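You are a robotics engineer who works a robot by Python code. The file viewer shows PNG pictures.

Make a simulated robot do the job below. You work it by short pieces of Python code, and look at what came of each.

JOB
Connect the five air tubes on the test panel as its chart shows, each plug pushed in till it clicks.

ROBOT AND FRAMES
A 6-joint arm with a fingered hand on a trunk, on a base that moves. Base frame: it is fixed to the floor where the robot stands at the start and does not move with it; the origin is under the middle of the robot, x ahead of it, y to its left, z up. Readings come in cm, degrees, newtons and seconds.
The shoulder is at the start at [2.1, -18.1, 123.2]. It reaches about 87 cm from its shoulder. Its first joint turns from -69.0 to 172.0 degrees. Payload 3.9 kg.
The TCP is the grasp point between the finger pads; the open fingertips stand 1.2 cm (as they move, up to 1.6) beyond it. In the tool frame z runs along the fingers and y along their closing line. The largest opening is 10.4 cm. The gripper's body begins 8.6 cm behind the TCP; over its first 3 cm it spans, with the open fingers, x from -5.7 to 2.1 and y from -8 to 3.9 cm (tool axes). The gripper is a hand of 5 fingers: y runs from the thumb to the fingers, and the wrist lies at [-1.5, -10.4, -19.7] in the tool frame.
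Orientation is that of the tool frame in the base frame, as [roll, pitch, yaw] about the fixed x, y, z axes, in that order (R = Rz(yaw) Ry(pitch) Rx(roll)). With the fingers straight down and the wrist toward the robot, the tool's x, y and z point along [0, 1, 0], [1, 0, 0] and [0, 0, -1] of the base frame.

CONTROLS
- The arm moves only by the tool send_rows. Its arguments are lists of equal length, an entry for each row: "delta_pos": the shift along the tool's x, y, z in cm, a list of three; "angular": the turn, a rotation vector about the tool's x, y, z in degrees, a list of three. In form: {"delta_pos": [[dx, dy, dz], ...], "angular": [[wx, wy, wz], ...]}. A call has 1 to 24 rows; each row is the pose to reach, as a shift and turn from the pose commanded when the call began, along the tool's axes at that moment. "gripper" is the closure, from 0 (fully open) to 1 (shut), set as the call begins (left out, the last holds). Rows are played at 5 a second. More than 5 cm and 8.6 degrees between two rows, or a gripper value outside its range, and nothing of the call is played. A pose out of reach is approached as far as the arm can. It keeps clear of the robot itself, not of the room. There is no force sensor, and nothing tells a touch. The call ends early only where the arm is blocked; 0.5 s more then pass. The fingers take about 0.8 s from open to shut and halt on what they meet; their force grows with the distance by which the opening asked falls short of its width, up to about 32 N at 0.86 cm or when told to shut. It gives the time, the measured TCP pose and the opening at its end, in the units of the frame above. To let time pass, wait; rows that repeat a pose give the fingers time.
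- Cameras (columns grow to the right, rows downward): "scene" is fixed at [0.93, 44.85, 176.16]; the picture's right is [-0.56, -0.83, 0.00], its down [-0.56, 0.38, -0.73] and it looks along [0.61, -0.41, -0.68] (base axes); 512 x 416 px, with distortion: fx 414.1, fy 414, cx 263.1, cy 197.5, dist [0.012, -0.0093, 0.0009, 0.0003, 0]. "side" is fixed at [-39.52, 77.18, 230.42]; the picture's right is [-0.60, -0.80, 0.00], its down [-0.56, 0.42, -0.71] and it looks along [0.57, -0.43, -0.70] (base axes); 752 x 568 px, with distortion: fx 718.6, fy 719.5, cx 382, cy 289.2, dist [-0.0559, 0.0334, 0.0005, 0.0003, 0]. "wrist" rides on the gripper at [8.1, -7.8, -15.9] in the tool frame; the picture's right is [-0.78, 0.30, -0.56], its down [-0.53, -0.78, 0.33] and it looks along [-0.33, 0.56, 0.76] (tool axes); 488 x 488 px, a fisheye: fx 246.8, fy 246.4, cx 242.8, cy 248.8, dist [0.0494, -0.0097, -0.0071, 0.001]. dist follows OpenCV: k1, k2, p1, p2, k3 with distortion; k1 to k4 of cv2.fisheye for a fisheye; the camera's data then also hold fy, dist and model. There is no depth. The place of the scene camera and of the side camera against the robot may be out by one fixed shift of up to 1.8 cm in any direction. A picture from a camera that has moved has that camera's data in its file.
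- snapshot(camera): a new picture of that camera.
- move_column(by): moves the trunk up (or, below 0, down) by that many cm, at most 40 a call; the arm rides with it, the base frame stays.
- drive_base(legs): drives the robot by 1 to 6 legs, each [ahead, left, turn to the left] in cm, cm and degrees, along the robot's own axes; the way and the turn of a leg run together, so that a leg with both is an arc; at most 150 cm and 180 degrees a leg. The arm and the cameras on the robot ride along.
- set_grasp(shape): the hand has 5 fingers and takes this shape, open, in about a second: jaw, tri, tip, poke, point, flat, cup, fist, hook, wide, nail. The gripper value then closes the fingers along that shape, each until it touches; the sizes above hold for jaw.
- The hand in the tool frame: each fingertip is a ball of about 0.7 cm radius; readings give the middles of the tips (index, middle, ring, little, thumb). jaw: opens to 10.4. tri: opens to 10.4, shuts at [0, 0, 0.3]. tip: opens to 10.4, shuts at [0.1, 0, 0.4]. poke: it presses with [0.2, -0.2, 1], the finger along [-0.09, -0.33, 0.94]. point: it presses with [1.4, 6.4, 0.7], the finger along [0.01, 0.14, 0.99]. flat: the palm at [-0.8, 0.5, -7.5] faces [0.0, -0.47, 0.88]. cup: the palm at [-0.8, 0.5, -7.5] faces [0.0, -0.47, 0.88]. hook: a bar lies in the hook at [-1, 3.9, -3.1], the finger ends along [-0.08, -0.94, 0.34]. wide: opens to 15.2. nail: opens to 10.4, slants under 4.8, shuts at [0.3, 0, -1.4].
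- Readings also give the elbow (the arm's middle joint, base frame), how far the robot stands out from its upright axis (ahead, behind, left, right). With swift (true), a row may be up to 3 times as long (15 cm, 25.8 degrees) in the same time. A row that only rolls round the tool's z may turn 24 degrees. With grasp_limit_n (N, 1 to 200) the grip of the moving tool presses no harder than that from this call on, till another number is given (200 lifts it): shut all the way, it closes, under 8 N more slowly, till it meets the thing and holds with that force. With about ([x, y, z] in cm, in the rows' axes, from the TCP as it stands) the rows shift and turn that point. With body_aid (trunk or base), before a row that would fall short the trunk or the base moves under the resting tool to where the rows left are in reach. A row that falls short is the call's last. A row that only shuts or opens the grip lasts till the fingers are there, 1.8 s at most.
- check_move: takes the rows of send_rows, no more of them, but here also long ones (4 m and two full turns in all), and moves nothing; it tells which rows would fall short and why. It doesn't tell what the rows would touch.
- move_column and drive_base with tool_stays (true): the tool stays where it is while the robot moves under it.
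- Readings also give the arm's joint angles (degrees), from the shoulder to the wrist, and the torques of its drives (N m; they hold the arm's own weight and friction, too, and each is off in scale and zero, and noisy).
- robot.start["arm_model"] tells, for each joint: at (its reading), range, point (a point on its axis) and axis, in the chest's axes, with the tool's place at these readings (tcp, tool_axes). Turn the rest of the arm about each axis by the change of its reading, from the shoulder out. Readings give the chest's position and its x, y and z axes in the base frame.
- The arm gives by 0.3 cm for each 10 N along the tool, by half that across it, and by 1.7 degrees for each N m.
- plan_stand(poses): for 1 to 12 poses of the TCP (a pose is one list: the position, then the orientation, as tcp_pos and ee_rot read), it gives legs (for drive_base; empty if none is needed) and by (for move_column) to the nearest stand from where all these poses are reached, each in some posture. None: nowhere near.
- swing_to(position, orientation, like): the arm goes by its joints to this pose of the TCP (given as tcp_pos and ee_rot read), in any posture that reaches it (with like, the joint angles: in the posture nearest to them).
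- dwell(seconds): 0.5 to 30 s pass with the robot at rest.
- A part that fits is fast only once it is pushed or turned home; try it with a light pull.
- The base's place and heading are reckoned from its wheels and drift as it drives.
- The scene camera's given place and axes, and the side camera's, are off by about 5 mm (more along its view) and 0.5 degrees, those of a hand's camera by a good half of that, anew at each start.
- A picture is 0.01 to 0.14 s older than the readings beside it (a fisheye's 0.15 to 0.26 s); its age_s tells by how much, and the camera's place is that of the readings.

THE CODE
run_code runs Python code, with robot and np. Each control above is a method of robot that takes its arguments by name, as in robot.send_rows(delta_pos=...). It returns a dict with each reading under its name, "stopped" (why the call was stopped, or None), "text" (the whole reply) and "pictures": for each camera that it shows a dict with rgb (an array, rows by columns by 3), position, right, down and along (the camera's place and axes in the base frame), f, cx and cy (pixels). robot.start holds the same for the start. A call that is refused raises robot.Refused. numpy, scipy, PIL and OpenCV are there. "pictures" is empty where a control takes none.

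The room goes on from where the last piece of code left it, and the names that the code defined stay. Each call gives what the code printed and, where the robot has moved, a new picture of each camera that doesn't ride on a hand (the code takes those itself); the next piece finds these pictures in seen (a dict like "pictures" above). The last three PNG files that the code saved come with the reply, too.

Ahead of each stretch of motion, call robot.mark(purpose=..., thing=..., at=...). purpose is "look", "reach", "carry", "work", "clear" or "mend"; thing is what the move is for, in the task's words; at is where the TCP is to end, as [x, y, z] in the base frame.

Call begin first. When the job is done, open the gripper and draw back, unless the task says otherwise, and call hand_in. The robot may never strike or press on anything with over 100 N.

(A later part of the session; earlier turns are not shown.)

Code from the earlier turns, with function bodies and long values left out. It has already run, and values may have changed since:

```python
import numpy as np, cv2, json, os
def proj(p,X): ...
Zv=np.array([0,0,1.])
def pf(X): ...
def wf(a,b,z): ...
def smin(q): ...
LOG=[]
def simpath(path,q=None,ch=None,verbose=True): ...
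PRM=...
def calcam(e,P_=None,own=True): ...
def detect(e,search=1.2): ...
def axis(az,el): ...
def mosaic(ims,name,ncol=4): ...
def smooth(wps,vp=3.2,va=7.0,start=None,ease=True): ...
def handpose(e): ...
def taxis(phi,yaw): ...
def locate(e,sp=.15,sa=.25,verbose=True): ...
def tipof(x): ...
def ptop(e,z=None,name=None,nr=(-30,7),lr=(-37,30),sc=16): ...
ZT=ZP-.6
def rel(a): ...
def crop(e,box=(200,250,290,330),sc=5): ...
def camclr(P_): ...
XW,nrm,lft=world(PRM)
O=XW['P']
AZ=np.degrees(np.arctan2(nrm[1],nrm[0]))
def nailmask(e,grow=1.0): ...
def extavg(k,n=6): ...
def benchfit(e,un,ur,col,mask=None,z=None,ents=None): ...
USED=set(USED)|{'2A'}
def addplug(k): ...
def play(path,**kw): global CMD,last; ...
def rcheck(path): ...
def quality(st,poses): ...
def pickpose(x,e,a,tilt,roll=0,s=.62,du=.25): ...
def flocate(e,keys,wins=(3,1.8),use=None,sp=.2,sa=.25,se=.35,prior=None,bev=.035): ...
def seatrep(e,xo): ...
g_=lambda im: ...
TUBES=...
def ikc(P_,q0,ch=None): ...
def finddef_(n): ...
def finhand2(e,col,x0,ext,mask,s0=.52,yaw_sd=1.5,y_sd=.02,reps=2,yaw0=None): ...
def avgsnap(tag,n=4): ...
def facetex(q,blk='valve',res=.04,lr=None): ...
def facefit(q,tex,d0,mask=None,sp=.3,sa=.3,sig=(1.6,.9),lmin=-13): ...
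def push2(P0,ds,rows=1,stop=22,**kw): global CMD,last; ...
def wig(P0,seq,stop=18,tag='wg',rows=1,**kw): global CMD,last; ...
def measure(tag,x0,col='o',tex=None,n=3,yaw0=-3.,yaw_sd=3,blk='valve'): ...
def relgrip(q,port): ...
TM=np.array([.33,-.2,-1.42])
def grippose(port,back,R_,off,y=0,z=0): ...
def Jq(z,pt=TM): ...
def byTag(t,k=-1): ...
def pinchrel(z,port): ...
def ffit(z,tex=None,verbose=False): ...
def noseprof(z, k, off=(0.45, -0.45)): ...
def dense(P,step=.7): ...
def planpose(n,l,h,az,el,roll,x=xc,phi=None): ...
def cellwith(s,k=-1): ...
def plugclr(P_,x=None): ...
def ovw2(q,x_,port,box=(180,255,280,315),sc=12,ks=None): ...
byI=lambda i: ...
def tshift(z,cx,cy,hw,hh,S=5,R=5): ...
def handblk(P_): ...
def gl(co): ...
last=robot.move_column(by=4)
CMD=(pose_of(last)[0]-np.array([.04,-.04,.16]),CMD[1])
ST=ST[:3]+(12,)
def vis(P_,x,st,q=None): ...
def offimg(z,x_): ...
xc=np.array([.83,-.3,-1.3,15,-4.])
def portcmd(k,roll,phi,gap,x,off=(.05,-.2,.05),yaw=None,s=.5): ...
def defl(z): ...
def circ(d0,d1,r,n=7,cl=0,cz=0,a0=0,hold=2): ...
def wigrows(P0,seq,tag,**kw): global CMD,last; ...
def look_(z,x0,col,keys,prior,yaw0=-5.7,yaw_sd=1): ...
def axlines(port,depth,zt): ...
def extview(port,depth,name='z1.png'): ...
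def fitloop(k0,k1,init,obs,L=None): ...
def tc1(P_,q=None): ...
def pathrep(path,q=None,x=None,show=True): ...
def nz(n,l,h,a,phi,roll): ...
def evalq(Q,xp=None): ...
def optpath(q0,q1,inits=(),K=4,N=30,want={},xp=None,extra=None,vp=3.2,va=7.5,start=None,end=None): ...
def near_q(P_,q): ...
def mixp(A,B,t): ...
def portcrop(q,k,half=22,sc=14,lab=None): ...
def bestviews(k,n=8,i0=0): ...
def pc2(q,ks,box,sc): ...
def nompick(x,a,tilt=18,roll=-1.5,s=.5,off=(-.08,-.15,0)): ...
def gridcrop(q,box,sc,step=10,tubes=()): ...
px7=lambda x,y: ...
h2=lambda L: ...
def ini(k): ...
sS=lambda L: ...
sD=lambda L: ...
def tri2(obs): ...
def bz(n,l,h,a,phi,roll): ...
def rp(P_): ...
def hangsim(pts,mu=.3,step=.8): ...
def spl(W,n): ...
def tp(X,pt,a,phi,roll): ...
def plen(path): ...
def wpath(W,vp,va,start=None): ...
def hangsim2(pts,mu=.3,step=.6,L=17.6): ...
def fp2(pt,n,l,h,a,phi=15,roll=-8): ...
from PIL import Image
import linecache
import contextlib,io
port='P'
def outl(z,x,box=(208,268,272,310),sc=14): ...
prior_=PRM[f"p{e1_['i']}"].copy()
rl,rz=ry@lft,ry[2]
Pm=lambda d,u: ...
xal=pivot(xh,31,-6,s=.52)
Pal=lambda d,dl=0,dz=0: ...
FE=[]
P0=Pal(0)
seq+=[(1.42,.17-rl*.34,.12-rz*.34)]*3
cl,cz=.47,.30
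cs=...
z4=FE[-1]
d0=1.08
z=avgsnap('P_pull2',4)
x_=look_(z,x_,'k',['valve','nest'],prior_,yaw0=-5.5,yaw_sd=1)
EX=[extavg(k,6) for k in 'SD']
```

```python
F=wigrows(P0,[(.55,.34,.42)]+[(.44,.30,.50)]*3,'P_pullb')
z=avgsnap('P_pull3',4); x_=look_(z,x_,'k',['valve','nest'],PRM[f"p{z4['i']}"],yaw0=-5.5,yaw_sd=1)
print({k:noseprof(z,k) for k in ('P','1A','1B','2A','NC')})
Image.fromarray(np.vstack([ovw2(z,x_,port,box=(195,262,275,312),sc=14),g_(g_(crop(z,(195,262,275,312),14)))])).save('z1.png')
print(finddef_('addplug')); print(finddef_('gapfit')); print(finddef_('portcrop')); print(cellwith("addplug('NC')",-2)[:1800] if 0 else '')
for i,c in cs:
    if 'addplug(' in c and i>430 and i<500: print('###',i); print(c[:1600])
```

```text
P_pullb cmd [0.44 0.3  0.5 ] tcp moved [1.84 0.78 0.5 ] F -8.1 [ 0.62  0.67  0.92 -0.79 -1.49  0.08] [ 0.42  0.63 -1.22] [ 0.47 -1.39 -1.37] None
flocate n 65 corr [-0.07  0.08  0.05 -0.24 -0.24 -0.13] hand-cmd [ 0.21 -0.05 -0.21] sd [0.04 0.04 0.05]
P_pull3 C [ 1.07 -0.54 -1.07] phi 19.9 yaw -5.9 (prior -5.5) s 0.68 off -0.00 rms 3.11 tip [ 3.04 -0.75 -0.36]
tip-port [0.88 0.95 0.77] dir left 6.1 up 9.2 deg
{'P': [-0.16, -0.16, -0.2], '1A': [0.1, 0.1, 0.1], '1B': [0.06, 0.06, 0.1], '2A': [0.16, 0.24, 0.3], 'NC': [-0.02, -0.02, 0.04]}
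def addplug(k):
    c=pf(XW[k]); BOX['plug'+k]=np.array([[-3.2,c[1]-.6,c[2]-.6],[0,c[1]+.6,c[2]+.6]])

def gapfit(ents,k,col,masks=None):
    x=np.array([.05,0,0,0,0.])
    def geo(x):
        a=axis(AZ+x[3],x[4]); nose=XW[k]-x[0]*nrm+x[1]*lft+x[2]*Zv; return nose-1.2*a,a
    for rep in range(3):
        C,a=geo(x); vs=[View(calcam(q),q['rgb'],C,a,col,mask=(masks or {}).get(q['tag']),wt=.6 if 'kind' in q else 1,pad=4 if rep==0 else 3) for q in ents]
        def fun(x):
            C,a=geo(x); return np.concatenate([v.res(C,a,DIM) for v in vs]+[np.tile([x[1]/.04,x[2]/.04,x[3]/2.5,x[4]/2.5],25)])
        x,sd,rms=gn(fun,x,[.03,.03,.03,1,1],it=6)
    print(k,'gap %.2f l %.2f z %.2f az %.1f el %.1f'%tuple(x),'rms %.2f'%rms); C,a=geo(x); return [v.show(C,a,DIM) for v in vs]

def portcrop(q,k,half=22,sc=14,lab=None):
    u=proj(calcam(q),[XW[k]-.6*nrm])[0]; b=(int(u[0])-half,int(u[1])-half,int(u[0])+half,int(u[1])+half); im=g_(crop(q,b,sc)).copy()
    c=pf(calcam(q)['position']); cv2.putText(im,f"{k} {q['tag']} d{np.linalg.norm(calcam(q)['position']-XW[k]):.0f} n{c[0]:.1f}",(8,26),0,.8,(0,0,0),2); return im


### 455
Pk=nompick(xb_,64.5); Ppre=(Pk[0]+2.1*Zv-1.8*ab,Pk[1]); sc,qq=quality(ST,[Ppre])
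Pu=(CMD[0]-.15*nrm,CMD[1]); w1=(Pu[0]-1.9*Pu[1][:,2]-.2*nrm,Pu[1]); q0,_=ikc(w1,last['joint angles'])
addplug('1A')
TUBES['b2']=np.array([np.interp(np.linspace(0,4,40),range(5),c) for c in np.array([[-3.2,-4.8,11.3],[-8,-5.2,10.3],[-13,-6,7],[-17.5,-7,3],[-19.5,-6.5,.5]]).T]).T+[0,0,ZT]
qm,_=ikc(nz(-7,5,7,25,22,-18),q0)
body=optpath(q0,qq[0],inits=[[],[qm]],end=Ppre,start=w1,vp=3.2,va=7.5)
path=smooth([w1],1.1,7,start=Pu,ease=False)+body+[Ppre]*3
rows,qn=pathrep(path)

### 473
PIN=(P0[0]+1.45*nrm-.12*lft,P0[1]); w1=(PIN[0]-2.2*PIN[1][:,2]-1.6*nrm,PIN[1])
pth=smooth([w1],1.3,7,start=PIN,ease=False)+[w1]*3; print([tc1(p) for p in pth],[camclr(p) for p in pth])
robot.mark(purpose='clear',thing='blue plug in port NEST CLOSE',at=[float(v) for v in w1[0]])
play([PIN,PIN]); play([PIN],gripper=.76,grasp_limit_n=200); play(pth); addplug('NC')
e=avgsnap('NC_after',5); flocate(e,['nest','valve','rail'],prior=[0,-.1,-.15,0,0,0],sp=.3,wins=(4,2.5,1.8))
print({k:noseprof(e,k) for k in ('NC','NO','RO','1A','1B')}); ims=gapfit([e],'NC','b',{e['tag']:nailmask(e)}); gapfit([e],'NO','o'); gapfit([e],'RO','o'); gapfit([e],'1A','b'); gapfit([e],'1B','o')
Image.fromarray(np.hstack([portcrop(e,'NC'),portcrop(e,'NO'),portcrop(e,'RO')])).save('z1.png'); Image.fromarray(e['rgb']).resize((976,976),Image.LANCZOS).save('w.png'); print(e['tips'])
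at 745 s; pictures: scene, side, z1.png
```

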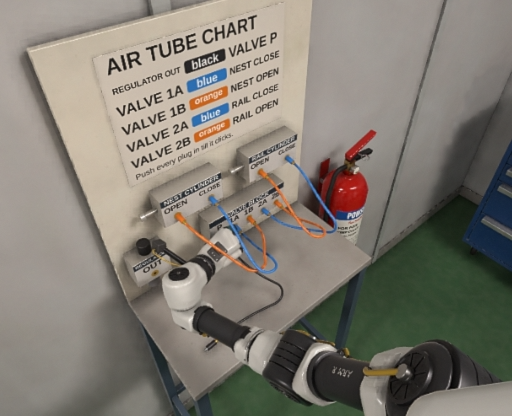

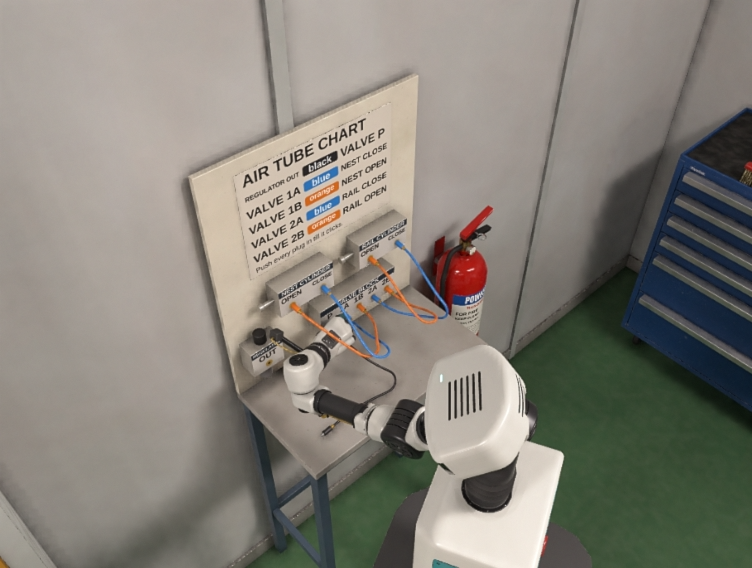

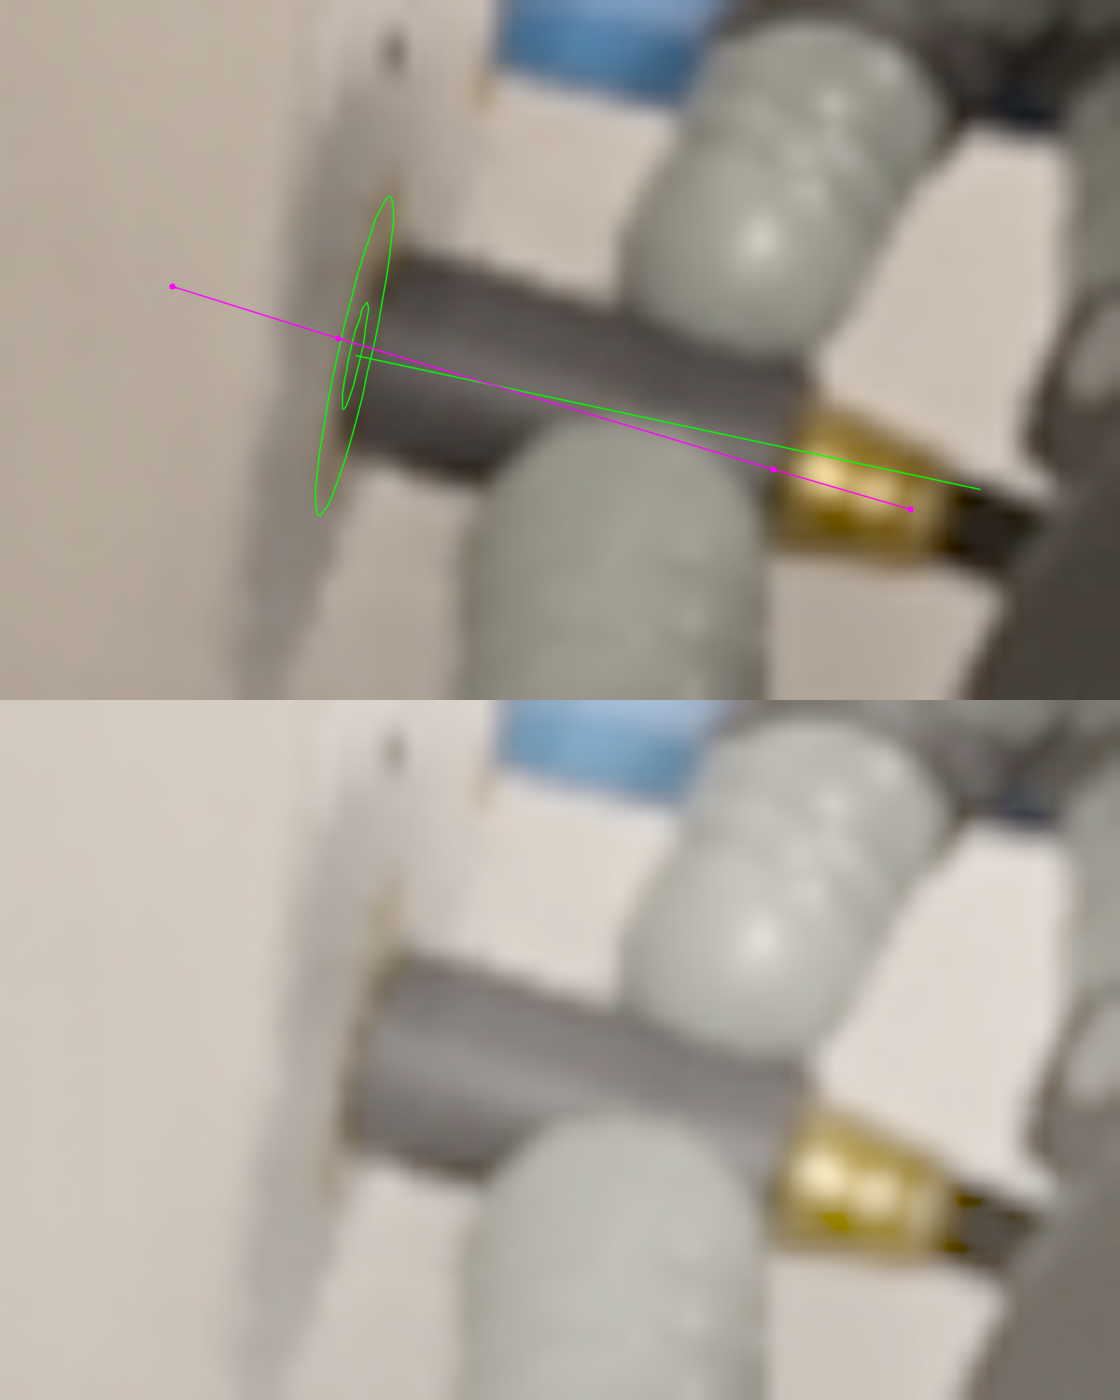

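```python
USED.add('P'); addplug('P')
TUBES['k']=np.array([np.interp(np.linspace(0,4,40),range(5),c) for c in np.array([[-3.2,0,11.3],[-8,-.3,10.3],[-13,-1.2,7.5],[-18,-3,3.5],[-20,-3,.8]]).T]).T+[0,0,ZT]
xb_=np.r_[wf(-18.35,16.45,ZT+.55),rel(93),0]; ab=axis(xb_[3],0)
Pk=nompick(xb_,89.5); Ppre=(Pk[0]+2.1*Zv-1.8*ab,Pk[1]); qpre,er=ikc(Ppre,[-14,21,0,103,5,-50,48]); print(qpre.round(0),er)
Pu=(P0[0]+.95*nrm+.36*lft+.38*Zv,P0[1]); w1=(Pu[0]-1.9*Pu[1][:,2]-.9*nrm,Pu[1]); q0,_=ikc(w1,last['joint angles'])
qm,_=ikc(planpose(-9,7,9,35,14,-18),q0)
body=optpath(q0,qpre,inits=[[],[qm]],end=Ppre,start=w1,vp=3.2,va=7.5)
path=smooth([w1],1.1,7,start=Pu,ease=False)+body+[Ppre]*3
rows,qn=pathrep(path)
```

```text
[-15.  32.   0. 105.  19. -48.  46.] 2.2721551088090326e-14
cost 7.9 {'tubeH': 0.6, 'tubeA': 4.3, 'blk': 1.0, 'cam': 3.2, 'bench': 1.9, 'arm': 7.6, 'smin': 7.4, 'marg': 32.0, 'self': 8.0, 'body': 4.2}
q_end [-15.  32. 105.  19. -48.  46.] err 0.00 armclr 7.3 handclr 0.6 smin 6.6 maxstep 9 margin 32
[-2.2  0.8 12.3] [  7.3  14.4 -35.3] smin 6.6 (0.9, 'k', 25) (0.6, 'plugP') cam 1.9 self 15
[-2.8  1.1 12.8] [  7.3  14.4 -35.3] smin 7.0 (1.1, 'k', 25) (1.5, 'plugP') cam 2.5 self 15
[-3.5  1.4 13.2] [  7.3  14.4 -35.3] smin 7.4 (0.6, 'o2', 4) (2.3, 'plugP') cam 3.2 self 15
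[-3.5  2.1 12.9] [  8.9  13.8 -35.2] smin 7.5 (0.6, 'o2', 4) (2.4, 'plugP') cam 3.5 self 15
[-3.6  3.8 12.1] [ 13.4  12.2 -34.7] smin 7.8 (0.9, 'o2', 4) (2.2, 'plugP') cam 4.3 self 15
[-4.   5.8 11. ] [ 19.4   9.9 -33.4] smin 8.2 (1.6, 'o2', 4) (2.2, 'plugP') cam 5.6 self 15
[-4.7  7.1 10. ] [ 25.3   7.5 -31.2] smin 8.4 (2.0, 'o2', 4) (3.1, 'plugP') cam 7.2 self 14
[-5.6  8.   9.2] [ 31.    5.5 -28.5] smin 8.6 (2.0, 'o2', 4) (3.9, 'plugP') cam 9.1 self 14
[-6.7  8.6  8.5] [ 36.9   3.8 -25.7] smin 8.5 (2.0, 'o2', 4) (4.8, 'plugP') cam 10.9 self 13
[-7.9  9.3  7.9] [ 43.    2.4 -22.9] smin 8.4 (2.0, 'o2', 4) (5.7, 'plugP') cam 12.7 self 13
[-9.1  9.9  7.2] [ 49.3   1.4 -20.1] smin 8.3 (2.1, 'o2', 4) (6.7, 'plugP') cam 14.6 self 12
[-10.4  10.6   6.5] [ 55.8   0.7 -17.3] smin 8.2 (2.4, 'o2', 4) (7.7, 'plugP') cam 16.5 self 12
[-11.6  11.2   5.8] [ 62.3   0.3 -14.4] smin 8.2 (2.7, 'o2', 4) (8.9, 'plugP') cam 18.1 self 11
[-12.9  11.8   5.2] [ 68.5   0.2 -11.7] smin 8.3 (3.2, 'o2', 4) (9.9, 'plugP') cam 18.2 self 11
[-14.1  12.4   4.5] [74.6  0.4 -9.1] smin 8.5 (3.7, 'o2', 4) (10.5, 'reg') cam 18.1 self 10
[-15.4  13.    3.8] [81.   0.9 -6.4] smin 8.7 (4.2, 'o2', 3) (11.1, 'reg') cam 17.9 self 9
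[-16.8  13.6   3.2] [87.4  1.7 -3.9] smin 8.7 (4.6, 'o2', 3) (12.0, 'reg') cam 17.8 self 9
[-17.8  14.1   2.7] [92.   2.5 -2.2] smin 8.5 (4.4, 'b2', 'arm10') (12.8, 'reg') cam 17.7 self 8
[-18.2  14.2   2.6] [93.6  2.9 -1.7] smin 8.4 (4.3, 'b2', 'arm10') (13.1, 'reg') cam 17.7 self 8
[-18.2  14.2   2.6] [93.6  2.9 -1.7] smin 8.4 (4.3, 'b2', 'arm10') (13.1, 'reg') cam 17.7 self 8
[-18.2  14.2   2.6] [93.6  2.9 -1.7] smin 8.4 (4.3, 'b2', 'arm10') (13.1, 'reg') cam 17.7 self 8
[-18.2  14.2   2.6] [93.6  2.9 -1.7] smin 8.4 (4.3, 'b2', 'arm10') (13.1, 'reg') cam 17.7 self 8
at 745 s; pictures: none, as the robot has not moved
```

```python
w1=(Pu[0]-1.7*Pu[1][:,2]-.3*nrm+.5*lft,Pu[1]); q0,_=ikc(w1,last['joint angles'])
body=optpath(q0,qpre,inits=[[qm]],end=Ppre,start=w1,vp=3.2,va=7.5)
path=smooth([w1],1.1,7,start=Pu,ease=False)+body+[Ppre]*3
with contextlib.redirect_stdout(io.StringIO()): rows,qn=simpath(path)
print([tc1(p) for p in path[:8]],[handblk(p) for p in path[:8]],min(camclr(p)[1] for p in path),rows[:,9].min())
assert min(tc1(p)[0] for p in path)>.7 and min(handblk(p)[0] for p in path)>.3 and rows[:,9].min()>3 and 'every row' in rcheck(path)
robot.mark(purpose='clear',thing='black plug in port VALVE P',at=[float(v) for v in w1[0]])
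play([Pu,Pu]); play([Pu],gripper=.755,grasp_limit_n=200)
robot.mark(purpose='reach',thing='other plug of the black tube',at=list(map(float,Pk[0])))
play(path)
e=avgsnap('k2pre',3); detect(e); locate(e,sp=.25); flocate(e,['reg','valve'],prior=PRM[f"p{e['i']}"],sp=.25)
un,ur=proj(calcam(e),[xb_[:3]+1.2*ab,xb_[:3]-1.2*ab]); print(un,ur)
xo,ims=benchfit(e,un,ur,'k',nailmask(e)); ePre=e
Image.fromarray(e['rgb']).resize((976,976),Image.LANCZOS).save('w.png'); Image.fromarray(np.hstack([cv2.resize(ims[0],(616,616)),portcrop(e,'P')])).save('z1.png')
```

```text
cost 7.6 {'tubeH': 1.1, 'tubeA': 4.3, 'blk': 1.0, 'cam': 2.5, 'bench': 1.9, 'arm': 7.5, 'smin': 7.0, 'marg': 32.7, 'self': 8.0, 'body': 4.5}
[(1.0, 'k', 25), (1.1, 'o2', 4), (1.1, 'o2', 4), (1.3, 'o2', 4), (1.6, 'o2', 4), (1.9, 'o2', 4), (1.9, 'o2', 4), (2.0, 'o2', 4)] [(0.9, 'plugP'), (1.9, 'plugP'), (2.0, 'plugP'), (1.8, 'plugP'), (1.6, 'plugP'), (2.4, 'plugP'), (3.4, 'plugP'), (4.4, 'plugP')] 1.79 6.575216651082695
check: every row is in reach | fingertips at the last pose, as now bent (base frame): [[47.2, 27.8, 88.5], [46.3, 25.1, 92.6], [46.4, 23.3, 92.7], [46.4, 22.0, 92.7], [45.1, 27.7, 88.7]]
t 746.1 stop None tcp [64.6  14.65 96.75] err(n,l,z) [-0.22 -0.15 -0.23] rot err [-0.09  0.18  0.04] gap 0.1 tips [0.42, 0.63, -1.22] [0.49, -1.3, -1.37]
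   q [29.9, 17.4, 0.0, 42.5, -64.1, -79.3, 133.6] tq [18.09, 7.72, 1.04, 8.67, -2.44, -0.09, 0.39]
t 747.4 stop None tcp [64.79 14.92 96.91] err(n,l,z) [-0.    0.1  -0.07] rot err [-0.11 -0.04 -0.01] gap 2.56 tips [0.19, 2.01, -1.35] [0.3, -2.14, -1.49]
   q [30.3, 17.4, 0.0, 42.0, -64.3, -79.1, 133.9] tq [14.32, 6.06, 0.73, 6.4, -1.21, -0.32, 0.12]
t 752.5 stop None tcp [46.68 27.75 87.16] err(n,l,z) [ 0.09 -0.1  -0.09] rot err [ 0.22 -0.09  0.09] gap 2.53 tips [0.19, 2.01, -1.35] [0.2, -1.94, -1.55]
   q [-14.4, 32.0, 0.0, 105.0, 18.9, -47.6, 45.4] tq [5.09, 7.96, 0.81, 6.41, -1.06, 0.58, 0.09]
locate ['OUT'] res px 0.0 corr [-0.   -0.09 -0.06 -0.02  0.03 -0.04] hand-cmd(n,l,z) [ 0.06 -0.2  -0.15] [ 0.2  -0.07  0.05]
flocate n 52 corr [-0.3  -0.2   0.04 -0.18  0.03  0.11] hand-cmd [-0.25 -0.3  -0.05] sd [0.05 0.1  0.1 ]
[197.7  280.43] [225.62 290.83]
plug n,l,h [-18.25  16.28   0.53] dir 91.0 el -6.0
at 753 s; pictures: scene, side, w.png, z1.png
```

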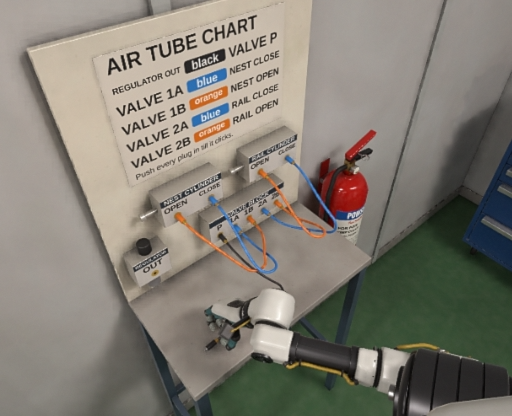

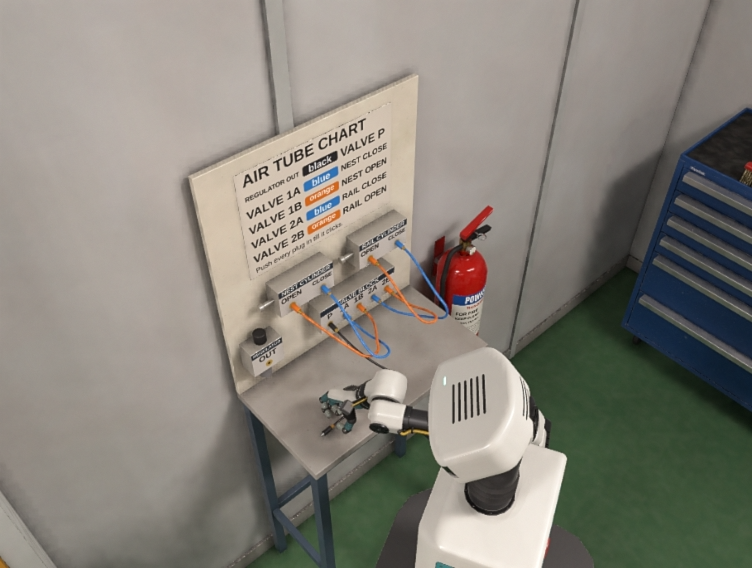

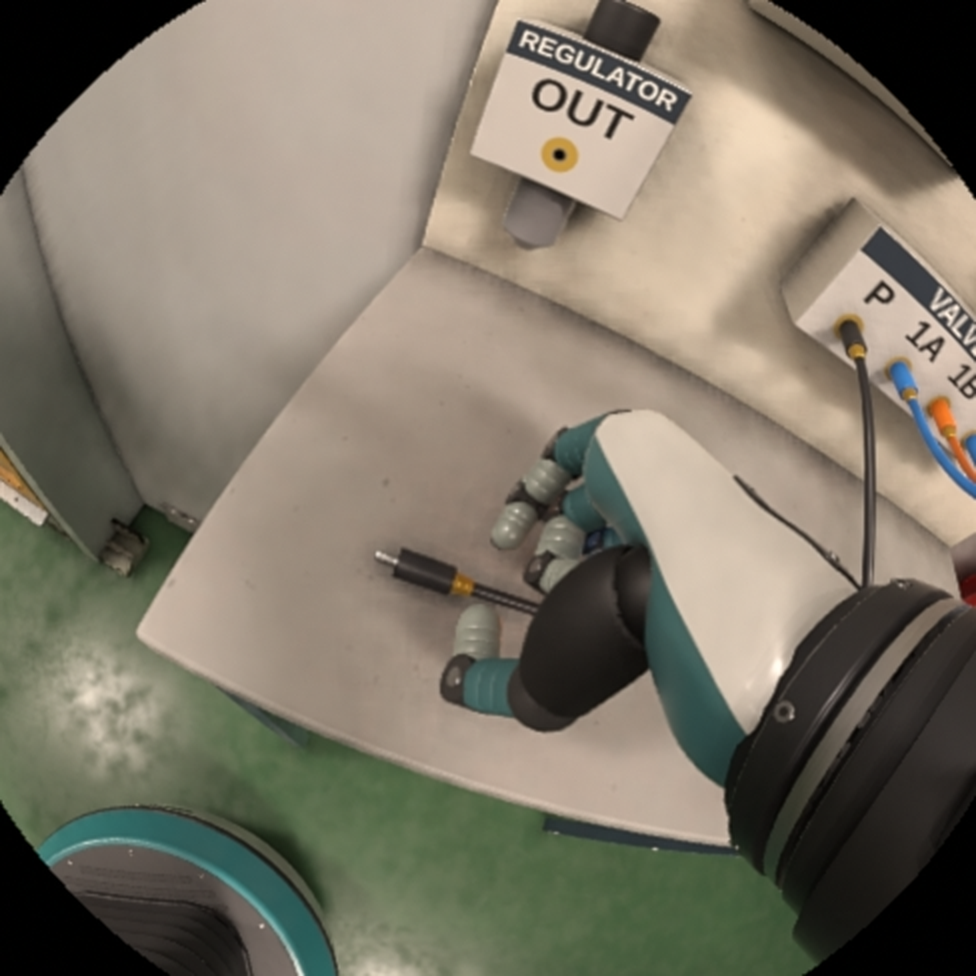

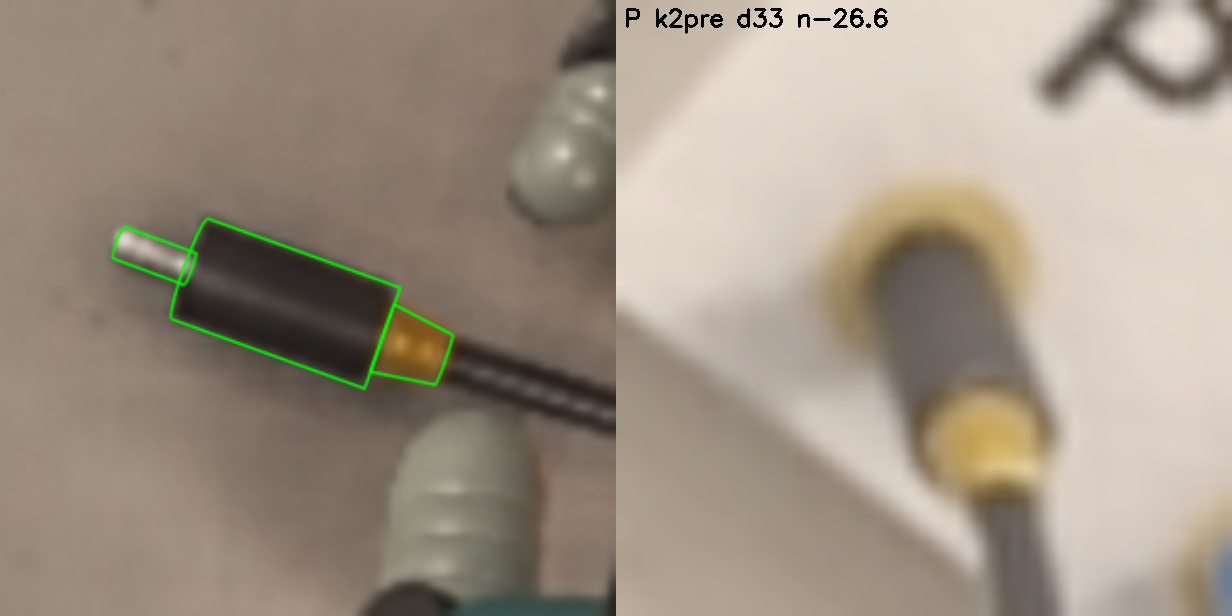

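```python
tq0=np.array(last['joint torques']); a_=axis(xo[3],0); azp=(xo[3]-AZ+180)%360-180+.7
Ps_=pickpose(xo,e,azp-3.5,18,roll=-1.5,s=.52,du=ZT+.48-xo[2]); L1=(Ps_[0]+.7*Zv-.25*a_,Ps_[1])
path=smooth([L1,Ps_],1.0,5,ease=False)+[Ps_]*2; simpath(path); print([tc1(p) for p in path]); print(pf(Ps_[0])-pf(CMD[0]))
assert abs(azp-92)<10 and np.linalg.norm(Ps_[0]-CMD[0])<4
play(path,gripper=.755)
e=avgsnap('k2seat',2); detect(e); locate(e,sp=.25); flocate(e,['reg','valve'],prior=PRM[f"p{e['i']}"],sp=.25)
un,ur=proj(calcam(e),[xo[:3]+1.2*a_,xo[:3]-1.2*a_]); x2,ims2=benchfit(e,un,ur,'k',mask=nailmask(e)); seatrep(e,x2); eS_=e
mosaic([g_(crop(z,(200,245,290,335),7)) for z in (byTag('k1seat'),e)],'z1.png')
```

```text
q_end [-11.  25. 101.  14. -48.  43.] err 0.00 armclr 12.6 handclr -0.1 smin 8.5 maxstep 3 margin 40
[(5.8, 'o2', 2), (6.6, 'o2', 2), (7.1, 'o2', 2), (7.1, 'o2', 2), (7.1, 'o2', 2)]
[ 0.04  1.89 -2.04]
t 754.0 stop None tcp [46.44 29.7  85.37] err(n,l,z) [ 0.   -0.02  0.16] rot err [-0.15 -0.1   0.07] gap 2.52 tips [0.19, 2.01, -1.35] [0.25, -2.01, -1.55]
   q [-11.3, 25.4, 0.0, 101.7, 14.1, -48.7, 43.3] tq [4.21, 6.1, 0.85, 5.76, -0.58, 0.29, 0.04]
locate ['OUT'] res px 0.0 corr [ 0.   -0.16 -0.05 -0.02  0.02 -0.07] hand-cmd(n,l,z) [-0.02 -0.2   0.11] [-0.17 -0.08  0.  ]
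flocate n 35 corr [-0.06 -0.26 -0.03  0.11  0.04  0.09] hand-cmd [-0.08 -0.23  0.11] sd [0.06 0.1  0.1 ]
plug n,l,h [-18.28  16.39   0.55] dir 92.6 el -2.5
tips h [0.6  0.71] F 1.9 plug ahead 0.63 left 0.22 up -0.11 yaw diff -4.5
at 754 s; pictures: scene, side, z1.png
```

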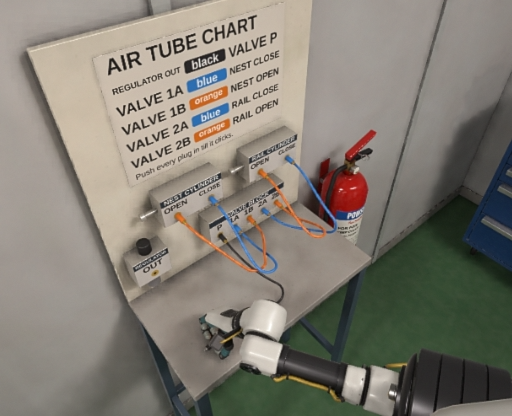

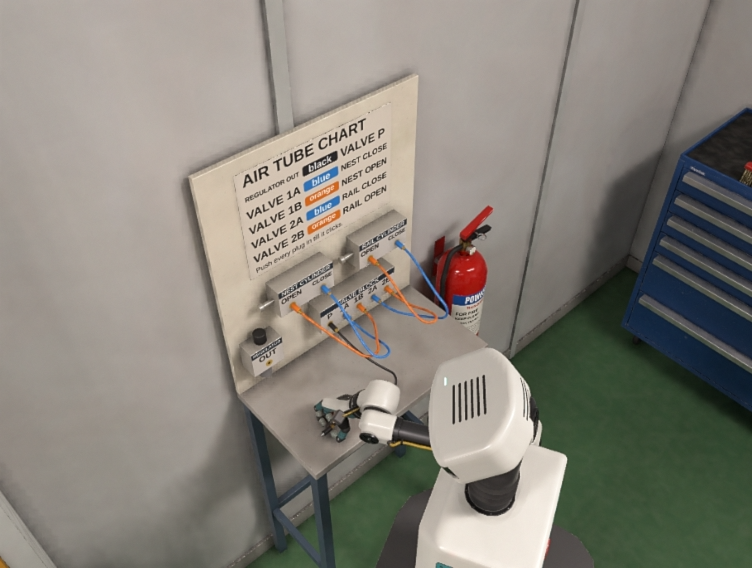

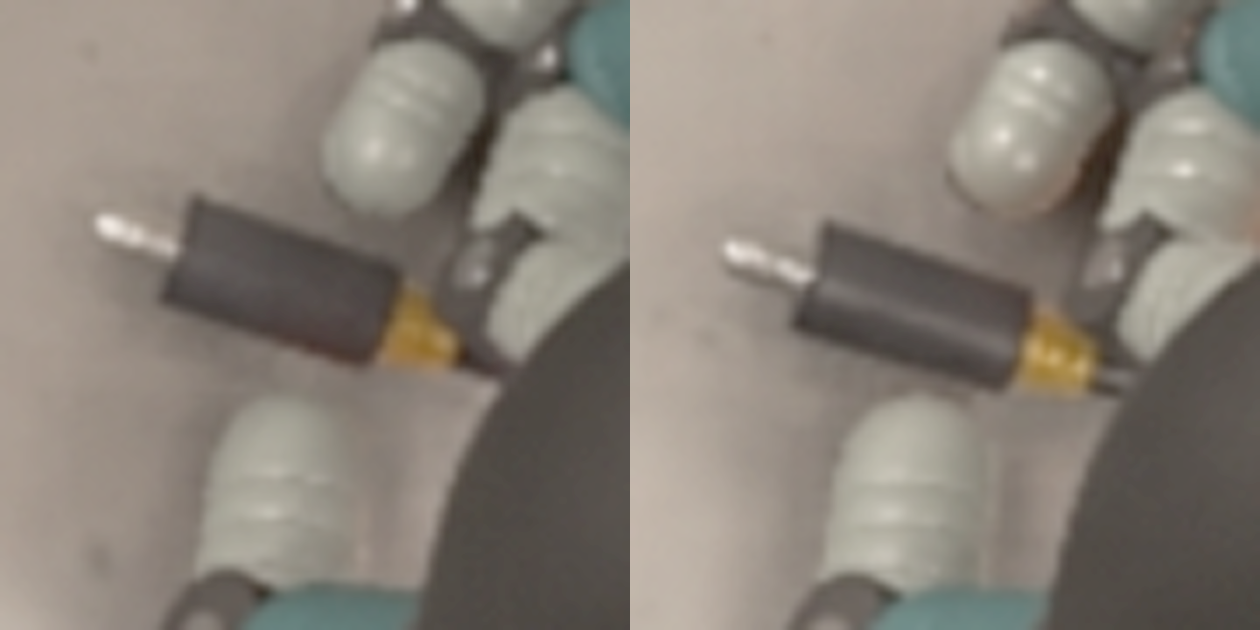

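```python
Pc=(Ps_[0]-.12*Zv+.04*a_,Ps_[1])
play([Pc]*8,gripper=1.0,grasp_limit_n=5)
e=avgsnap('k2close',3); xg=finhand2(e,'k',xc,[],nailmask(e),yaw_sd=4,yaw0=-4,reps=3); print(offimg(e,xg))
mosaic([g_(crop(z,(200,245,290,335),6)) for z in (byTag('b2tclose'),byTag('k1close'),e)],'z1.png')
for ro in (-15,0,10,20,30,40,55):
    for ph in (16,22,28):
        out=[]
        for gap in (1.1,-.9):
            PE=portcmd('OUT',ro,ph,gap,xg,off=(-.05,-.1,0),yaw=-6)
            with contextlib.redirect_stdout(io.StringIO()): sc_,qq=quality(ST,[PE])
            o,_,_=evalq(qq[0][None]); q_,er=ikc(PE,qq[0])
            out.append((tc1(PE,qq[0]),handblk(PE),round(float(camclr(PE)[1]),1),camclr(PE)[0],round(float(smin(qq[0][None])[0]),1),'body %.0f self %.0f marg %.0f er %.1f'%(o['body'][0],o['self'][0],o['marg'][0],er)))
        print(ro,ph,out[0][0],out[1],qq[0].round(0))
```

```text
t 755.8 stop None tcp [46.46 29.69 85.15] err(n,l,z) [ 0.02 -0.08  0.06] rot err [ 0.05 -0.08 -0.03] gap 0.82 tips [0.32, 1.01, -1.4] [0.32, -1.33, -1.61]
   q [-11.2, 25.2, 0.0, 101.4, 14.0, -48.3, 43.3] tq [3.94, 6.62, 0.85, 5.15, -0.9, 0.16, -0.02]
k2close C [ 0.76 -0.27 -1.35] phi 15.2 yaw -4.8 (prior -4.0) s 0.47 off 0.04 rms 1.56 tip [ 2.78 -0.44 -0.8 ]
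(0.08, array([-0.4, -1. ]), array([ 0.4, -0.8]), 0.71, 0.83)
-15 16 (9.2, 'o2', 6) ((9.2, 'o2', 6), (0.2, 'reg'), 3.1, 'panel', 0.5, 'body 16 self 16 marg 3 er 0.1') [ 60.   2.   0.   5. -52. -85. 138.]
-15 22 (9.3, 'o2', 6) ((9.4, 'o2', 6), (0.2, 'reg'), 3.9, 'panel', 2.8, 'body 14 self 16 marg 17 er 0.0') [ 52.   2.   0.  19. -55. -87. 138.]
-15 28 (9.5, 'o2', 6) ((9.5, 'o2', 6), (0.3, 'reg'), 5.2, 'panel', 4.3, 'body 12 self 16 marg 25 er 0.0') [ 46.   2.   0.  28. -58. -85. 139.]
0 16 (8.2, 'o2', 6) ((8.2, 'o2', 6), (0.2, 'reg'), 0.0, 'panel', 4.7, 'body 14 self 15 marg 25 er 0.0') [ 50.   5.   0.  33. -36. -90. 126.]
0 22 (8.3, 'o2', 6) ((8.4, 'o2', 6), (0.3, 'reg'), 1.9, 'panel', 5.9, 'body 12 self 15 marg 26 er 0.0') [ 45.   4.   0.  40. -39. -89. 129.]
0 28 (8.4, 'o2', 6) ((8.6, 'o2', 6), (0.3, 'reg'), 3.7, 'panel', 6.8, 'body 10 self 15 marg 27 er 0.0') [ 41.   4.   0.  45. -43. -86. 132.]
10 16 (7.2, 'o2', 5) ((7.2, 'o2', 5), (0.2, 'reg'), -0.1, 'panel', 6.1, 'body 13 self 15 marg 23 er 0.0') [ 47.   7.   0.  44. -25. -92. 122.]
10 22 (7.5, 'o2', 5) ((7.5, 'o2', 5), (0.2, 'reg'), 1.8, 'panel', 7.2, 'body 11 self 15 marg 25 er 0.0') [ 42.   7.   0.  50. -28. -90. 126.]
10 28 (7.9, 'o2', 5) ((7.9, 'o2', 5), (0.3, 'reg'), 3.7, 'panel', 8.0, 'body 10 self 15 marg 28 er 0.0') [ 39.   6.   0.  54. -31. -87. 130.]
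20 16 (6.1, 'o2', 5) ((6.2, 'o2', 5), (0.2, 'reg'), -0.1, 'panel', 7.1, 'body 13 self 15 marg 21 er 0.0') [ 44.  11.   0.  52. -13. -94. 121.]
20 22 (6.4, 'o2', 5) ((6.5, 'o2', 5), (0.2, 'reg'), 1.8, 'panel', 8.1, 'body 11 self 15 marg 23 er 0.0') [ 40.  10.   0.  57. -16. -92. 125.]
20 28 (6.8, 'o2', 5) ((6.9, 'o2', 5), (0.3, 'reg'), 2.4, 'rod1', 8.9, 'body 10 self 15 marg 26 er 0.0') [ 37.   9.   0.  61. -20. -89. 129.]
30 16 (4.7, 'o2', 3) ((4.6, 'o2', 3), (0.2, 'reg'), -0.1, 'panel', 7.6, 'body 13 self 15 marg 21 er 0.0') [ 42.  14.   0.  58.  -1. -94. 121.]
30 22 (5.3, 'o2', 3) ((5.1, 'o2', 3), (0.2, 'reg'), 1.3, 'rod1', 8.7, 'body 11 self 15 marg 23 er 0.0') [ 38.  14.   0.  63.  -3. -92. 126.]
30 28 (6.0, 'o2', 3) ((5.7, 'o2', 3), (0.3, 'reg'), 1.9, 'rod1', 9.5, 'body 10 self 15 marg 26 er 0.0') [ 35.  13.   0.  67.  -7. -89. 130.]
40 16 (2.9, 'o2', 2) ((2.5, 'o2', 2), (-1.3, 'nest'), -1.5, 'nest', 7.7, 'body 13 self 15 marg 21 er 0.0') [ 39.  19.   0.  62.  13. -94. 122.]
40 22 (3.7, 'o2', 3) ((3.2, 'o2', 2), (-1.3, 'nest'), -1.2, 'nest', 8.8, 'body 12 self 15 marg 24 er 0.0') [ 36.  18.   0.  67.  10. -91. 127.]
40 28 (4.1, 'o2', 0) ((4.0, 'o2', 2), (-0.7, 'nest'), -0.8, 'nest', 9.7, 'body 11 self 15 marg 27 er 0.0') [ 32.  17.   0.  71.   6. -88. 132.]
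55 16 (-0.7, 'o2', 2) ((-1.2, 'o2', 2), (-3.3, 'nest'), -2.5, 'nest', 7.3, 'body 15 self 15 marg 25 er 0.0') [ 36.  25.   0.  65.  33. -90. 123.]
55 22 (0.3, 'o2', 2) ((-0.3, 'o2', 2), (-2.5, 'nest'), -2.5, 'nest', 8.4, 'body 13 self 15 marg 28 er 0.0') [ 32.  24.   0.  71.  30. -87. 129.]
55 28 (1.1, 'o2', 0) ((0.7, 'o2', 2), (-0.7, 'nest'), -0.8, 'nest', 9.5, 'body 12 self 15 marg 31 er 0.0') [ 29.  24.   0.  75.  26. -84. 135.]
at 756 s; pictures: scene, side, z1.png
```

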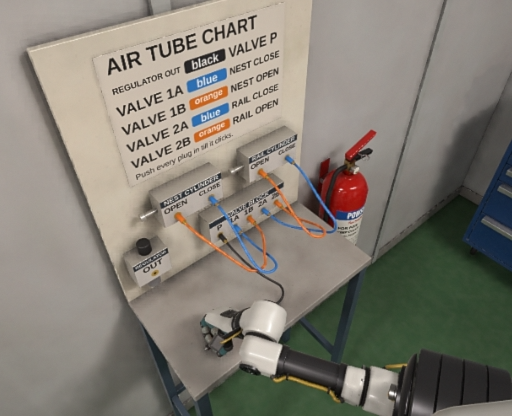

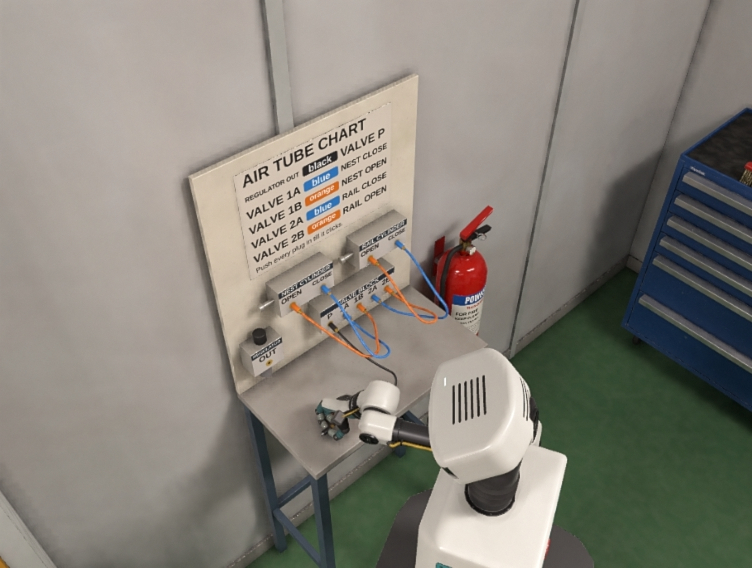

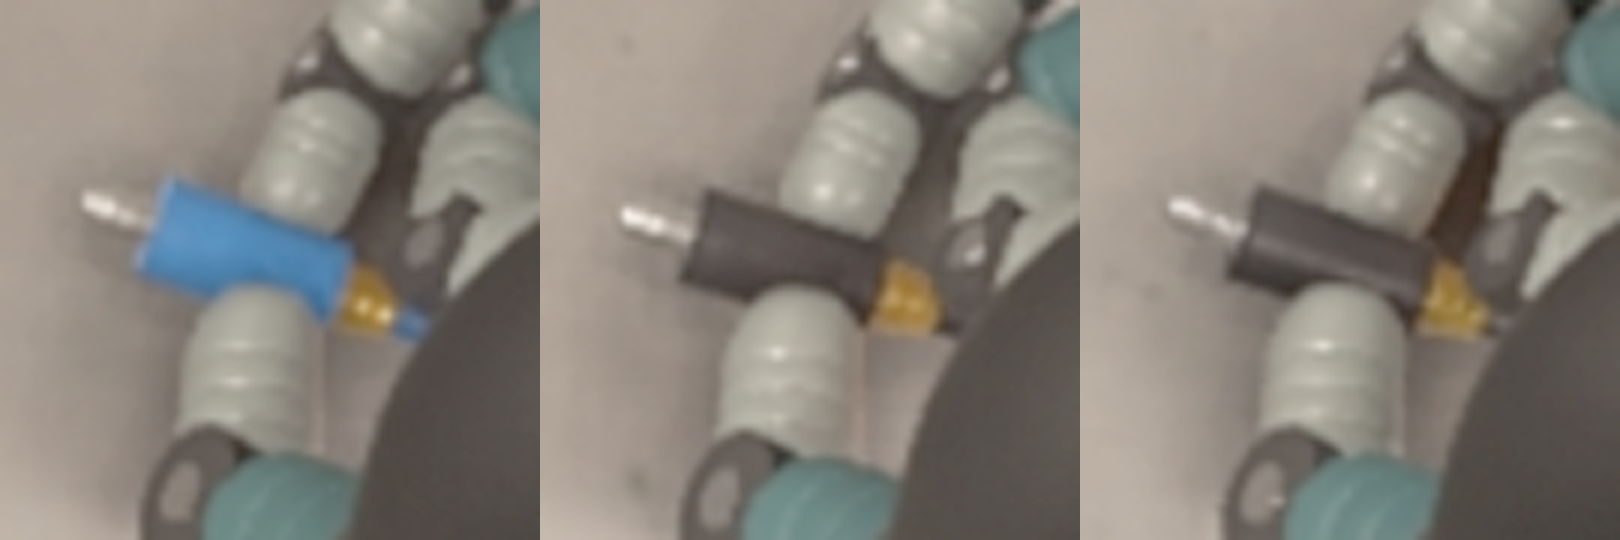

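```python
ents=[q for q in LOG if isinstance(q,dict) and 'x' in q and 'tag' in q] if isinstance(LOG,list) else []
print(len(ents))
for q in ents[-75:]:
    try:
        hp_,hR=handpose(q); tp=hp_+hR@tipof(q['x']); k=min(XW,key=lambda k:np.linalg.norm(XW[k]-tp)); d=pf(tp)-pf(XW[k])
        if d[0]<.2 or np.linalg.norm(d)>2: continue
        ry=tp-calcam(q)['position']; r2=np.array([ry@lft,ry[2]]); r2/=np.linalg.norm(r2); a=pf(O+hR@taxis(*q['x'][3:5]))-pf(O)
        pc=pf(hp_+hR@(q['x'][:3]-.5*taxis(*q['x'][3:5])))-pf(XW[k]); tm=pf(hp_+hR@TM)-pf(XW[k]); cm=pf(q['cmd'][0]+q['cmd'][1]@TM)-pf(XW[k])
        print('%-10s %s d %.2f tip along %.2f across %.2f | pinch along %.2f | TM along %.2f across %.2f | cmdTM along %.2f across %.2f | ray %s off %.2f'%(q['tag'],k,d[0],d[1:]@r2,np.cross(r2,d[1:]),pc[1:]@r2,tm[1:]@r2,np.cross(r2,tm[1:]),cm[1:]@r2,np.cross(r2,cm[1:]),r2.round(2),q.get('off',0)))
    except Exception as ex: pass
```

```text
117
RC_9       RC d 0.47 tip along 0.30 across 0.04 | pinch along 0.20 | TM along 0.17 across -0.07 | cmdTM along -0.49 across -0.32 | ray [ 0.8  -0.59] off 0.04
RC_10      RC d 0.60 tip along 0.33 across 0.12 | pinch along 0.27 | TM along 0.22 across -0.06 | cmdTM along -0.41 across -0.32 | ray [ 0.8 -0.6] off 0.04
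RC_11      RC d 0.58 tip along 0.36 across 0.03 | pinch along 0.32 | TM along 0.30 across -0.02 | cmdTM along -0.42 across -0.30 | ray [ 0.8 -0.6] off 0.06
RC_12      RC d 0.60 tip along 0.29 across 0.05 | pinch along 0.34 | TM along 0.34 across 0.09 | cmdTM along -0.43 across -0.29 | ray [ 0.8  -0.61] off 0.11
1B_push2   1B d 0.32 tip along 0.22 across -0.00 | pinch along 0.24 | TM along -0.01 across -0.04 | cmdTM along -0.30 across -0.10 | ray [-0.94 -0.34] off 0.14
1B_unl     1B d 0.30 tip along 0.25 across -0.08 | pinch along 0.20 | TM along -0.08 across -0.14 | cmdTM along -0.30 across -0.10 | ray [-0.94 -0.34] off 0.18
1B_m3      1B d 0.40 tip along 0.09 across -0.01 | pinch along 0.13 | TM along -0.07 across -0.10 | cmdTM along -0.45 across -0.07 | ray [-0.94 -0.35] off 0.08
1B_m4      1B d 0.55 tip along -0.11 across -0.01 | pinch along 0.08 | TM along -0.22 across -0.14 | cmdTM along -0.51 across -0.12 | ray [-0.94 -0.35] off 0.15
1B_m5      1B d 0.40 tip along 0.03 across 0.03 | pinch along -0.06 | TM along 0.05 across 0.01 | cmdTM along -0.16 across 0.18 | ray [-0.94 -0.34] off -0.10
1B_m6      1B d 0.44 tip along 0.02 across 0.01 | pinch along 0.03 | TM along 0.10 across 0.19 | cmdTM along -0.22 across 0.29 | ray [-0.94 -0.34] off -0.10
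1B_m7      1B d 0.77 tip along -0.21 across -0.06 | pinch along -0.22 | TM along -0.04 across -0.02 | cmdTM along -0.27 across 0.13 | ray [-0.94 -0.35] off -0.22
NO2_t2     NO d 0.27 tip along -0.40 across -0.06 | pinch along -0.19 | TM along -0.29 across -0.14 | cmdTM along -0.22 across -0.02 | ray [ 0.55 -0.84] off 0.08
NO2_t5     NO d 0.92 tip along -0.35 across 0.12 | pinch along -0.23 | TM along -0.56 across -0.00 | cmdTM along -0.25 across -0.07 | ray [ 0.55 -0.83] off 0.31
1A_t2      1A d 0.22 tip along -0.46 across -0.16 | pinch along -0.10 | TM along -0.20 across -0.08 | cmdTM along -0.12 across -0.06 | ray [-0.89 -0.46] off 0.19
1A_t3      1A d 0.26 tip along -0.13 across -0.19 | pinch along 0.06 | TM along -0.18 across -0.26 | cmdTM along -0.15 across -0.25 | ray [-0.89 -0.46] off 0.22
1A_t4      1A d 0.36 tip along -0.29 across -0.20 | pinch along -0.01 | TM along -0.29 across -0.21 | cmdTM along -0.30 across -0.19 | ray [-0.89 -0.46] off 0.21
1A_t5      1A d 0.45 tip along 0.14 across -0.08 | pinch along 0.24 | TM along -0.14 across -0.27 | cmdTM along -0.43 across -0.38 | ray [-0.88 -0.47] off 0.33
1A_rg      1A d 0.31 tip along 0.45 across -0.11 | pinch along 0.50 | TM along 0.05 across -0.05 | cmdTM along 0.09 across 0.04 | ray [-0.89 -0.46] off 0.35
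1A_w1      1A d 0.35 tip along -0.03 across -0.12 | pinch along -0.09 | TM along 0.13 across -0.12 | cmdTM along -0.02 across 0.04 | ray [-0.89 -0.46] off -0.14
1A_w2      1A d 0.81 tip along -0.32 across -0.15 | pinch along -0.30 | TM along -0.14 across -0.13 | cmdTM along -0.44 across 0.05 | ray [-0.89 -0.46] off -0.16
1A_w3      1A d 0.90 tip along -0.22 across -0.15 | pinch along -0.24 | TM along -0.15 across -0.13 | cmdTM along -0.28 across 0.06 | ray [-0.89 -0.46] off -0.13
1A_pull2   1A d 0.81 tip along -0.29 across -0.13 | pinch along -0.12 | TM along -0.08 across -0.06 | cmdTM along 0.10 across -0.01 | ray [-0.89 -0.46] off -0.04
1A_pull4   1A d 0.79 tip along -0.20 across -0.12 | pinch along -0.05 | TM along -0.07 across -0.08 | cmdTM along 0.07 across -0.04 | ray [-0.89 -0.46] off -0.00
1A_un2     1A d 0.77 tip along -0.14 across -0.13 | pinch along -0.21 | TM along -0.10 across -0.14 | cmdTM along -0.02 across 0.01 | ray [-0.89 -0.46] off -0.20
NC_t2      NC d 0.32 tip along -0.41 across -0.11 | pinch along -0.45 | TM along -0.59 across -0.26 | cmdTM along -0.51 across -0.10 | ray [ 0.53 -0.85] off 0.13
NC_t3      NC d 0.84 tip along -0.41 across -0.09 | pinch along -0.18 | TM along -0.49 across -0.20 | cmdTM along -0.37 across -0.11 | ray [ 0.52 -0.85] off 0.30
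NC_t4      NC d 0.93 tip along -0.40 across -0.08 | pinch along -0.26 | TM along -0.54 across -0.22 | cmdTM along -0.41 across -0.10 | ray [ 0.53 -0.85] off 0.15
NC_pull2   NC d 0.82 tip along -0.51 across -0.11 | pinch along -0.11 | TM along -0.43 across -0.11 | cmdTM along -0.41 across -0.11 | ray [ 0.52 -0.85] off 0.20
P_w1       P d 0.29 tip along -0.48 across -0.10 | pinch along -0.26 | TM along -0.32 across -0.07 | cmdTM along -0.45 across -0.08 | ray [-0.85 -0.52] off 0.10
P_w2       P d 0.42 tip along -0.40 across -0.09 | pinch along -0.16 | TM along -0.40 across -0.05 | cmdTM along -0.51 across -0.08 | ray [-0.85 -0.52] off 0.12
P_w3       P d 0.82 tip along -0.50 across -0.06 | pinch along -0.46 | TM along -0.63 across -0.06 | cmdTM along -0.85 across -0.07 | ray [-0.85 -0.52] off 0.10
P_w4       P d 0.97 tip along -0.37 across -0.07 | pinch along -0.50 | TM along -0.61 across -0.13 | cmdTM along -0.86 across -0.07 | ray [-0.85 -0.53] off 0.03
P_pull2    P d 0.97 tip along -1.28 across 0.08 | pinch along -0.87 | TM along -0.93 across 0.18 | cmdTM along -0.79 across -0.07 | ray [-0.85 -0.52] off 0.06
P_pull3    P d 0.88 tip along -1.21 across -0.15 | pinch along -0.76 | TM along -0.66 across -0.17 | cmdTM along -0.82 across -0.33 | ray [-0.85 -0.53] off -0.00
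at 756 s; pictures: none, as the robot has not moved
```

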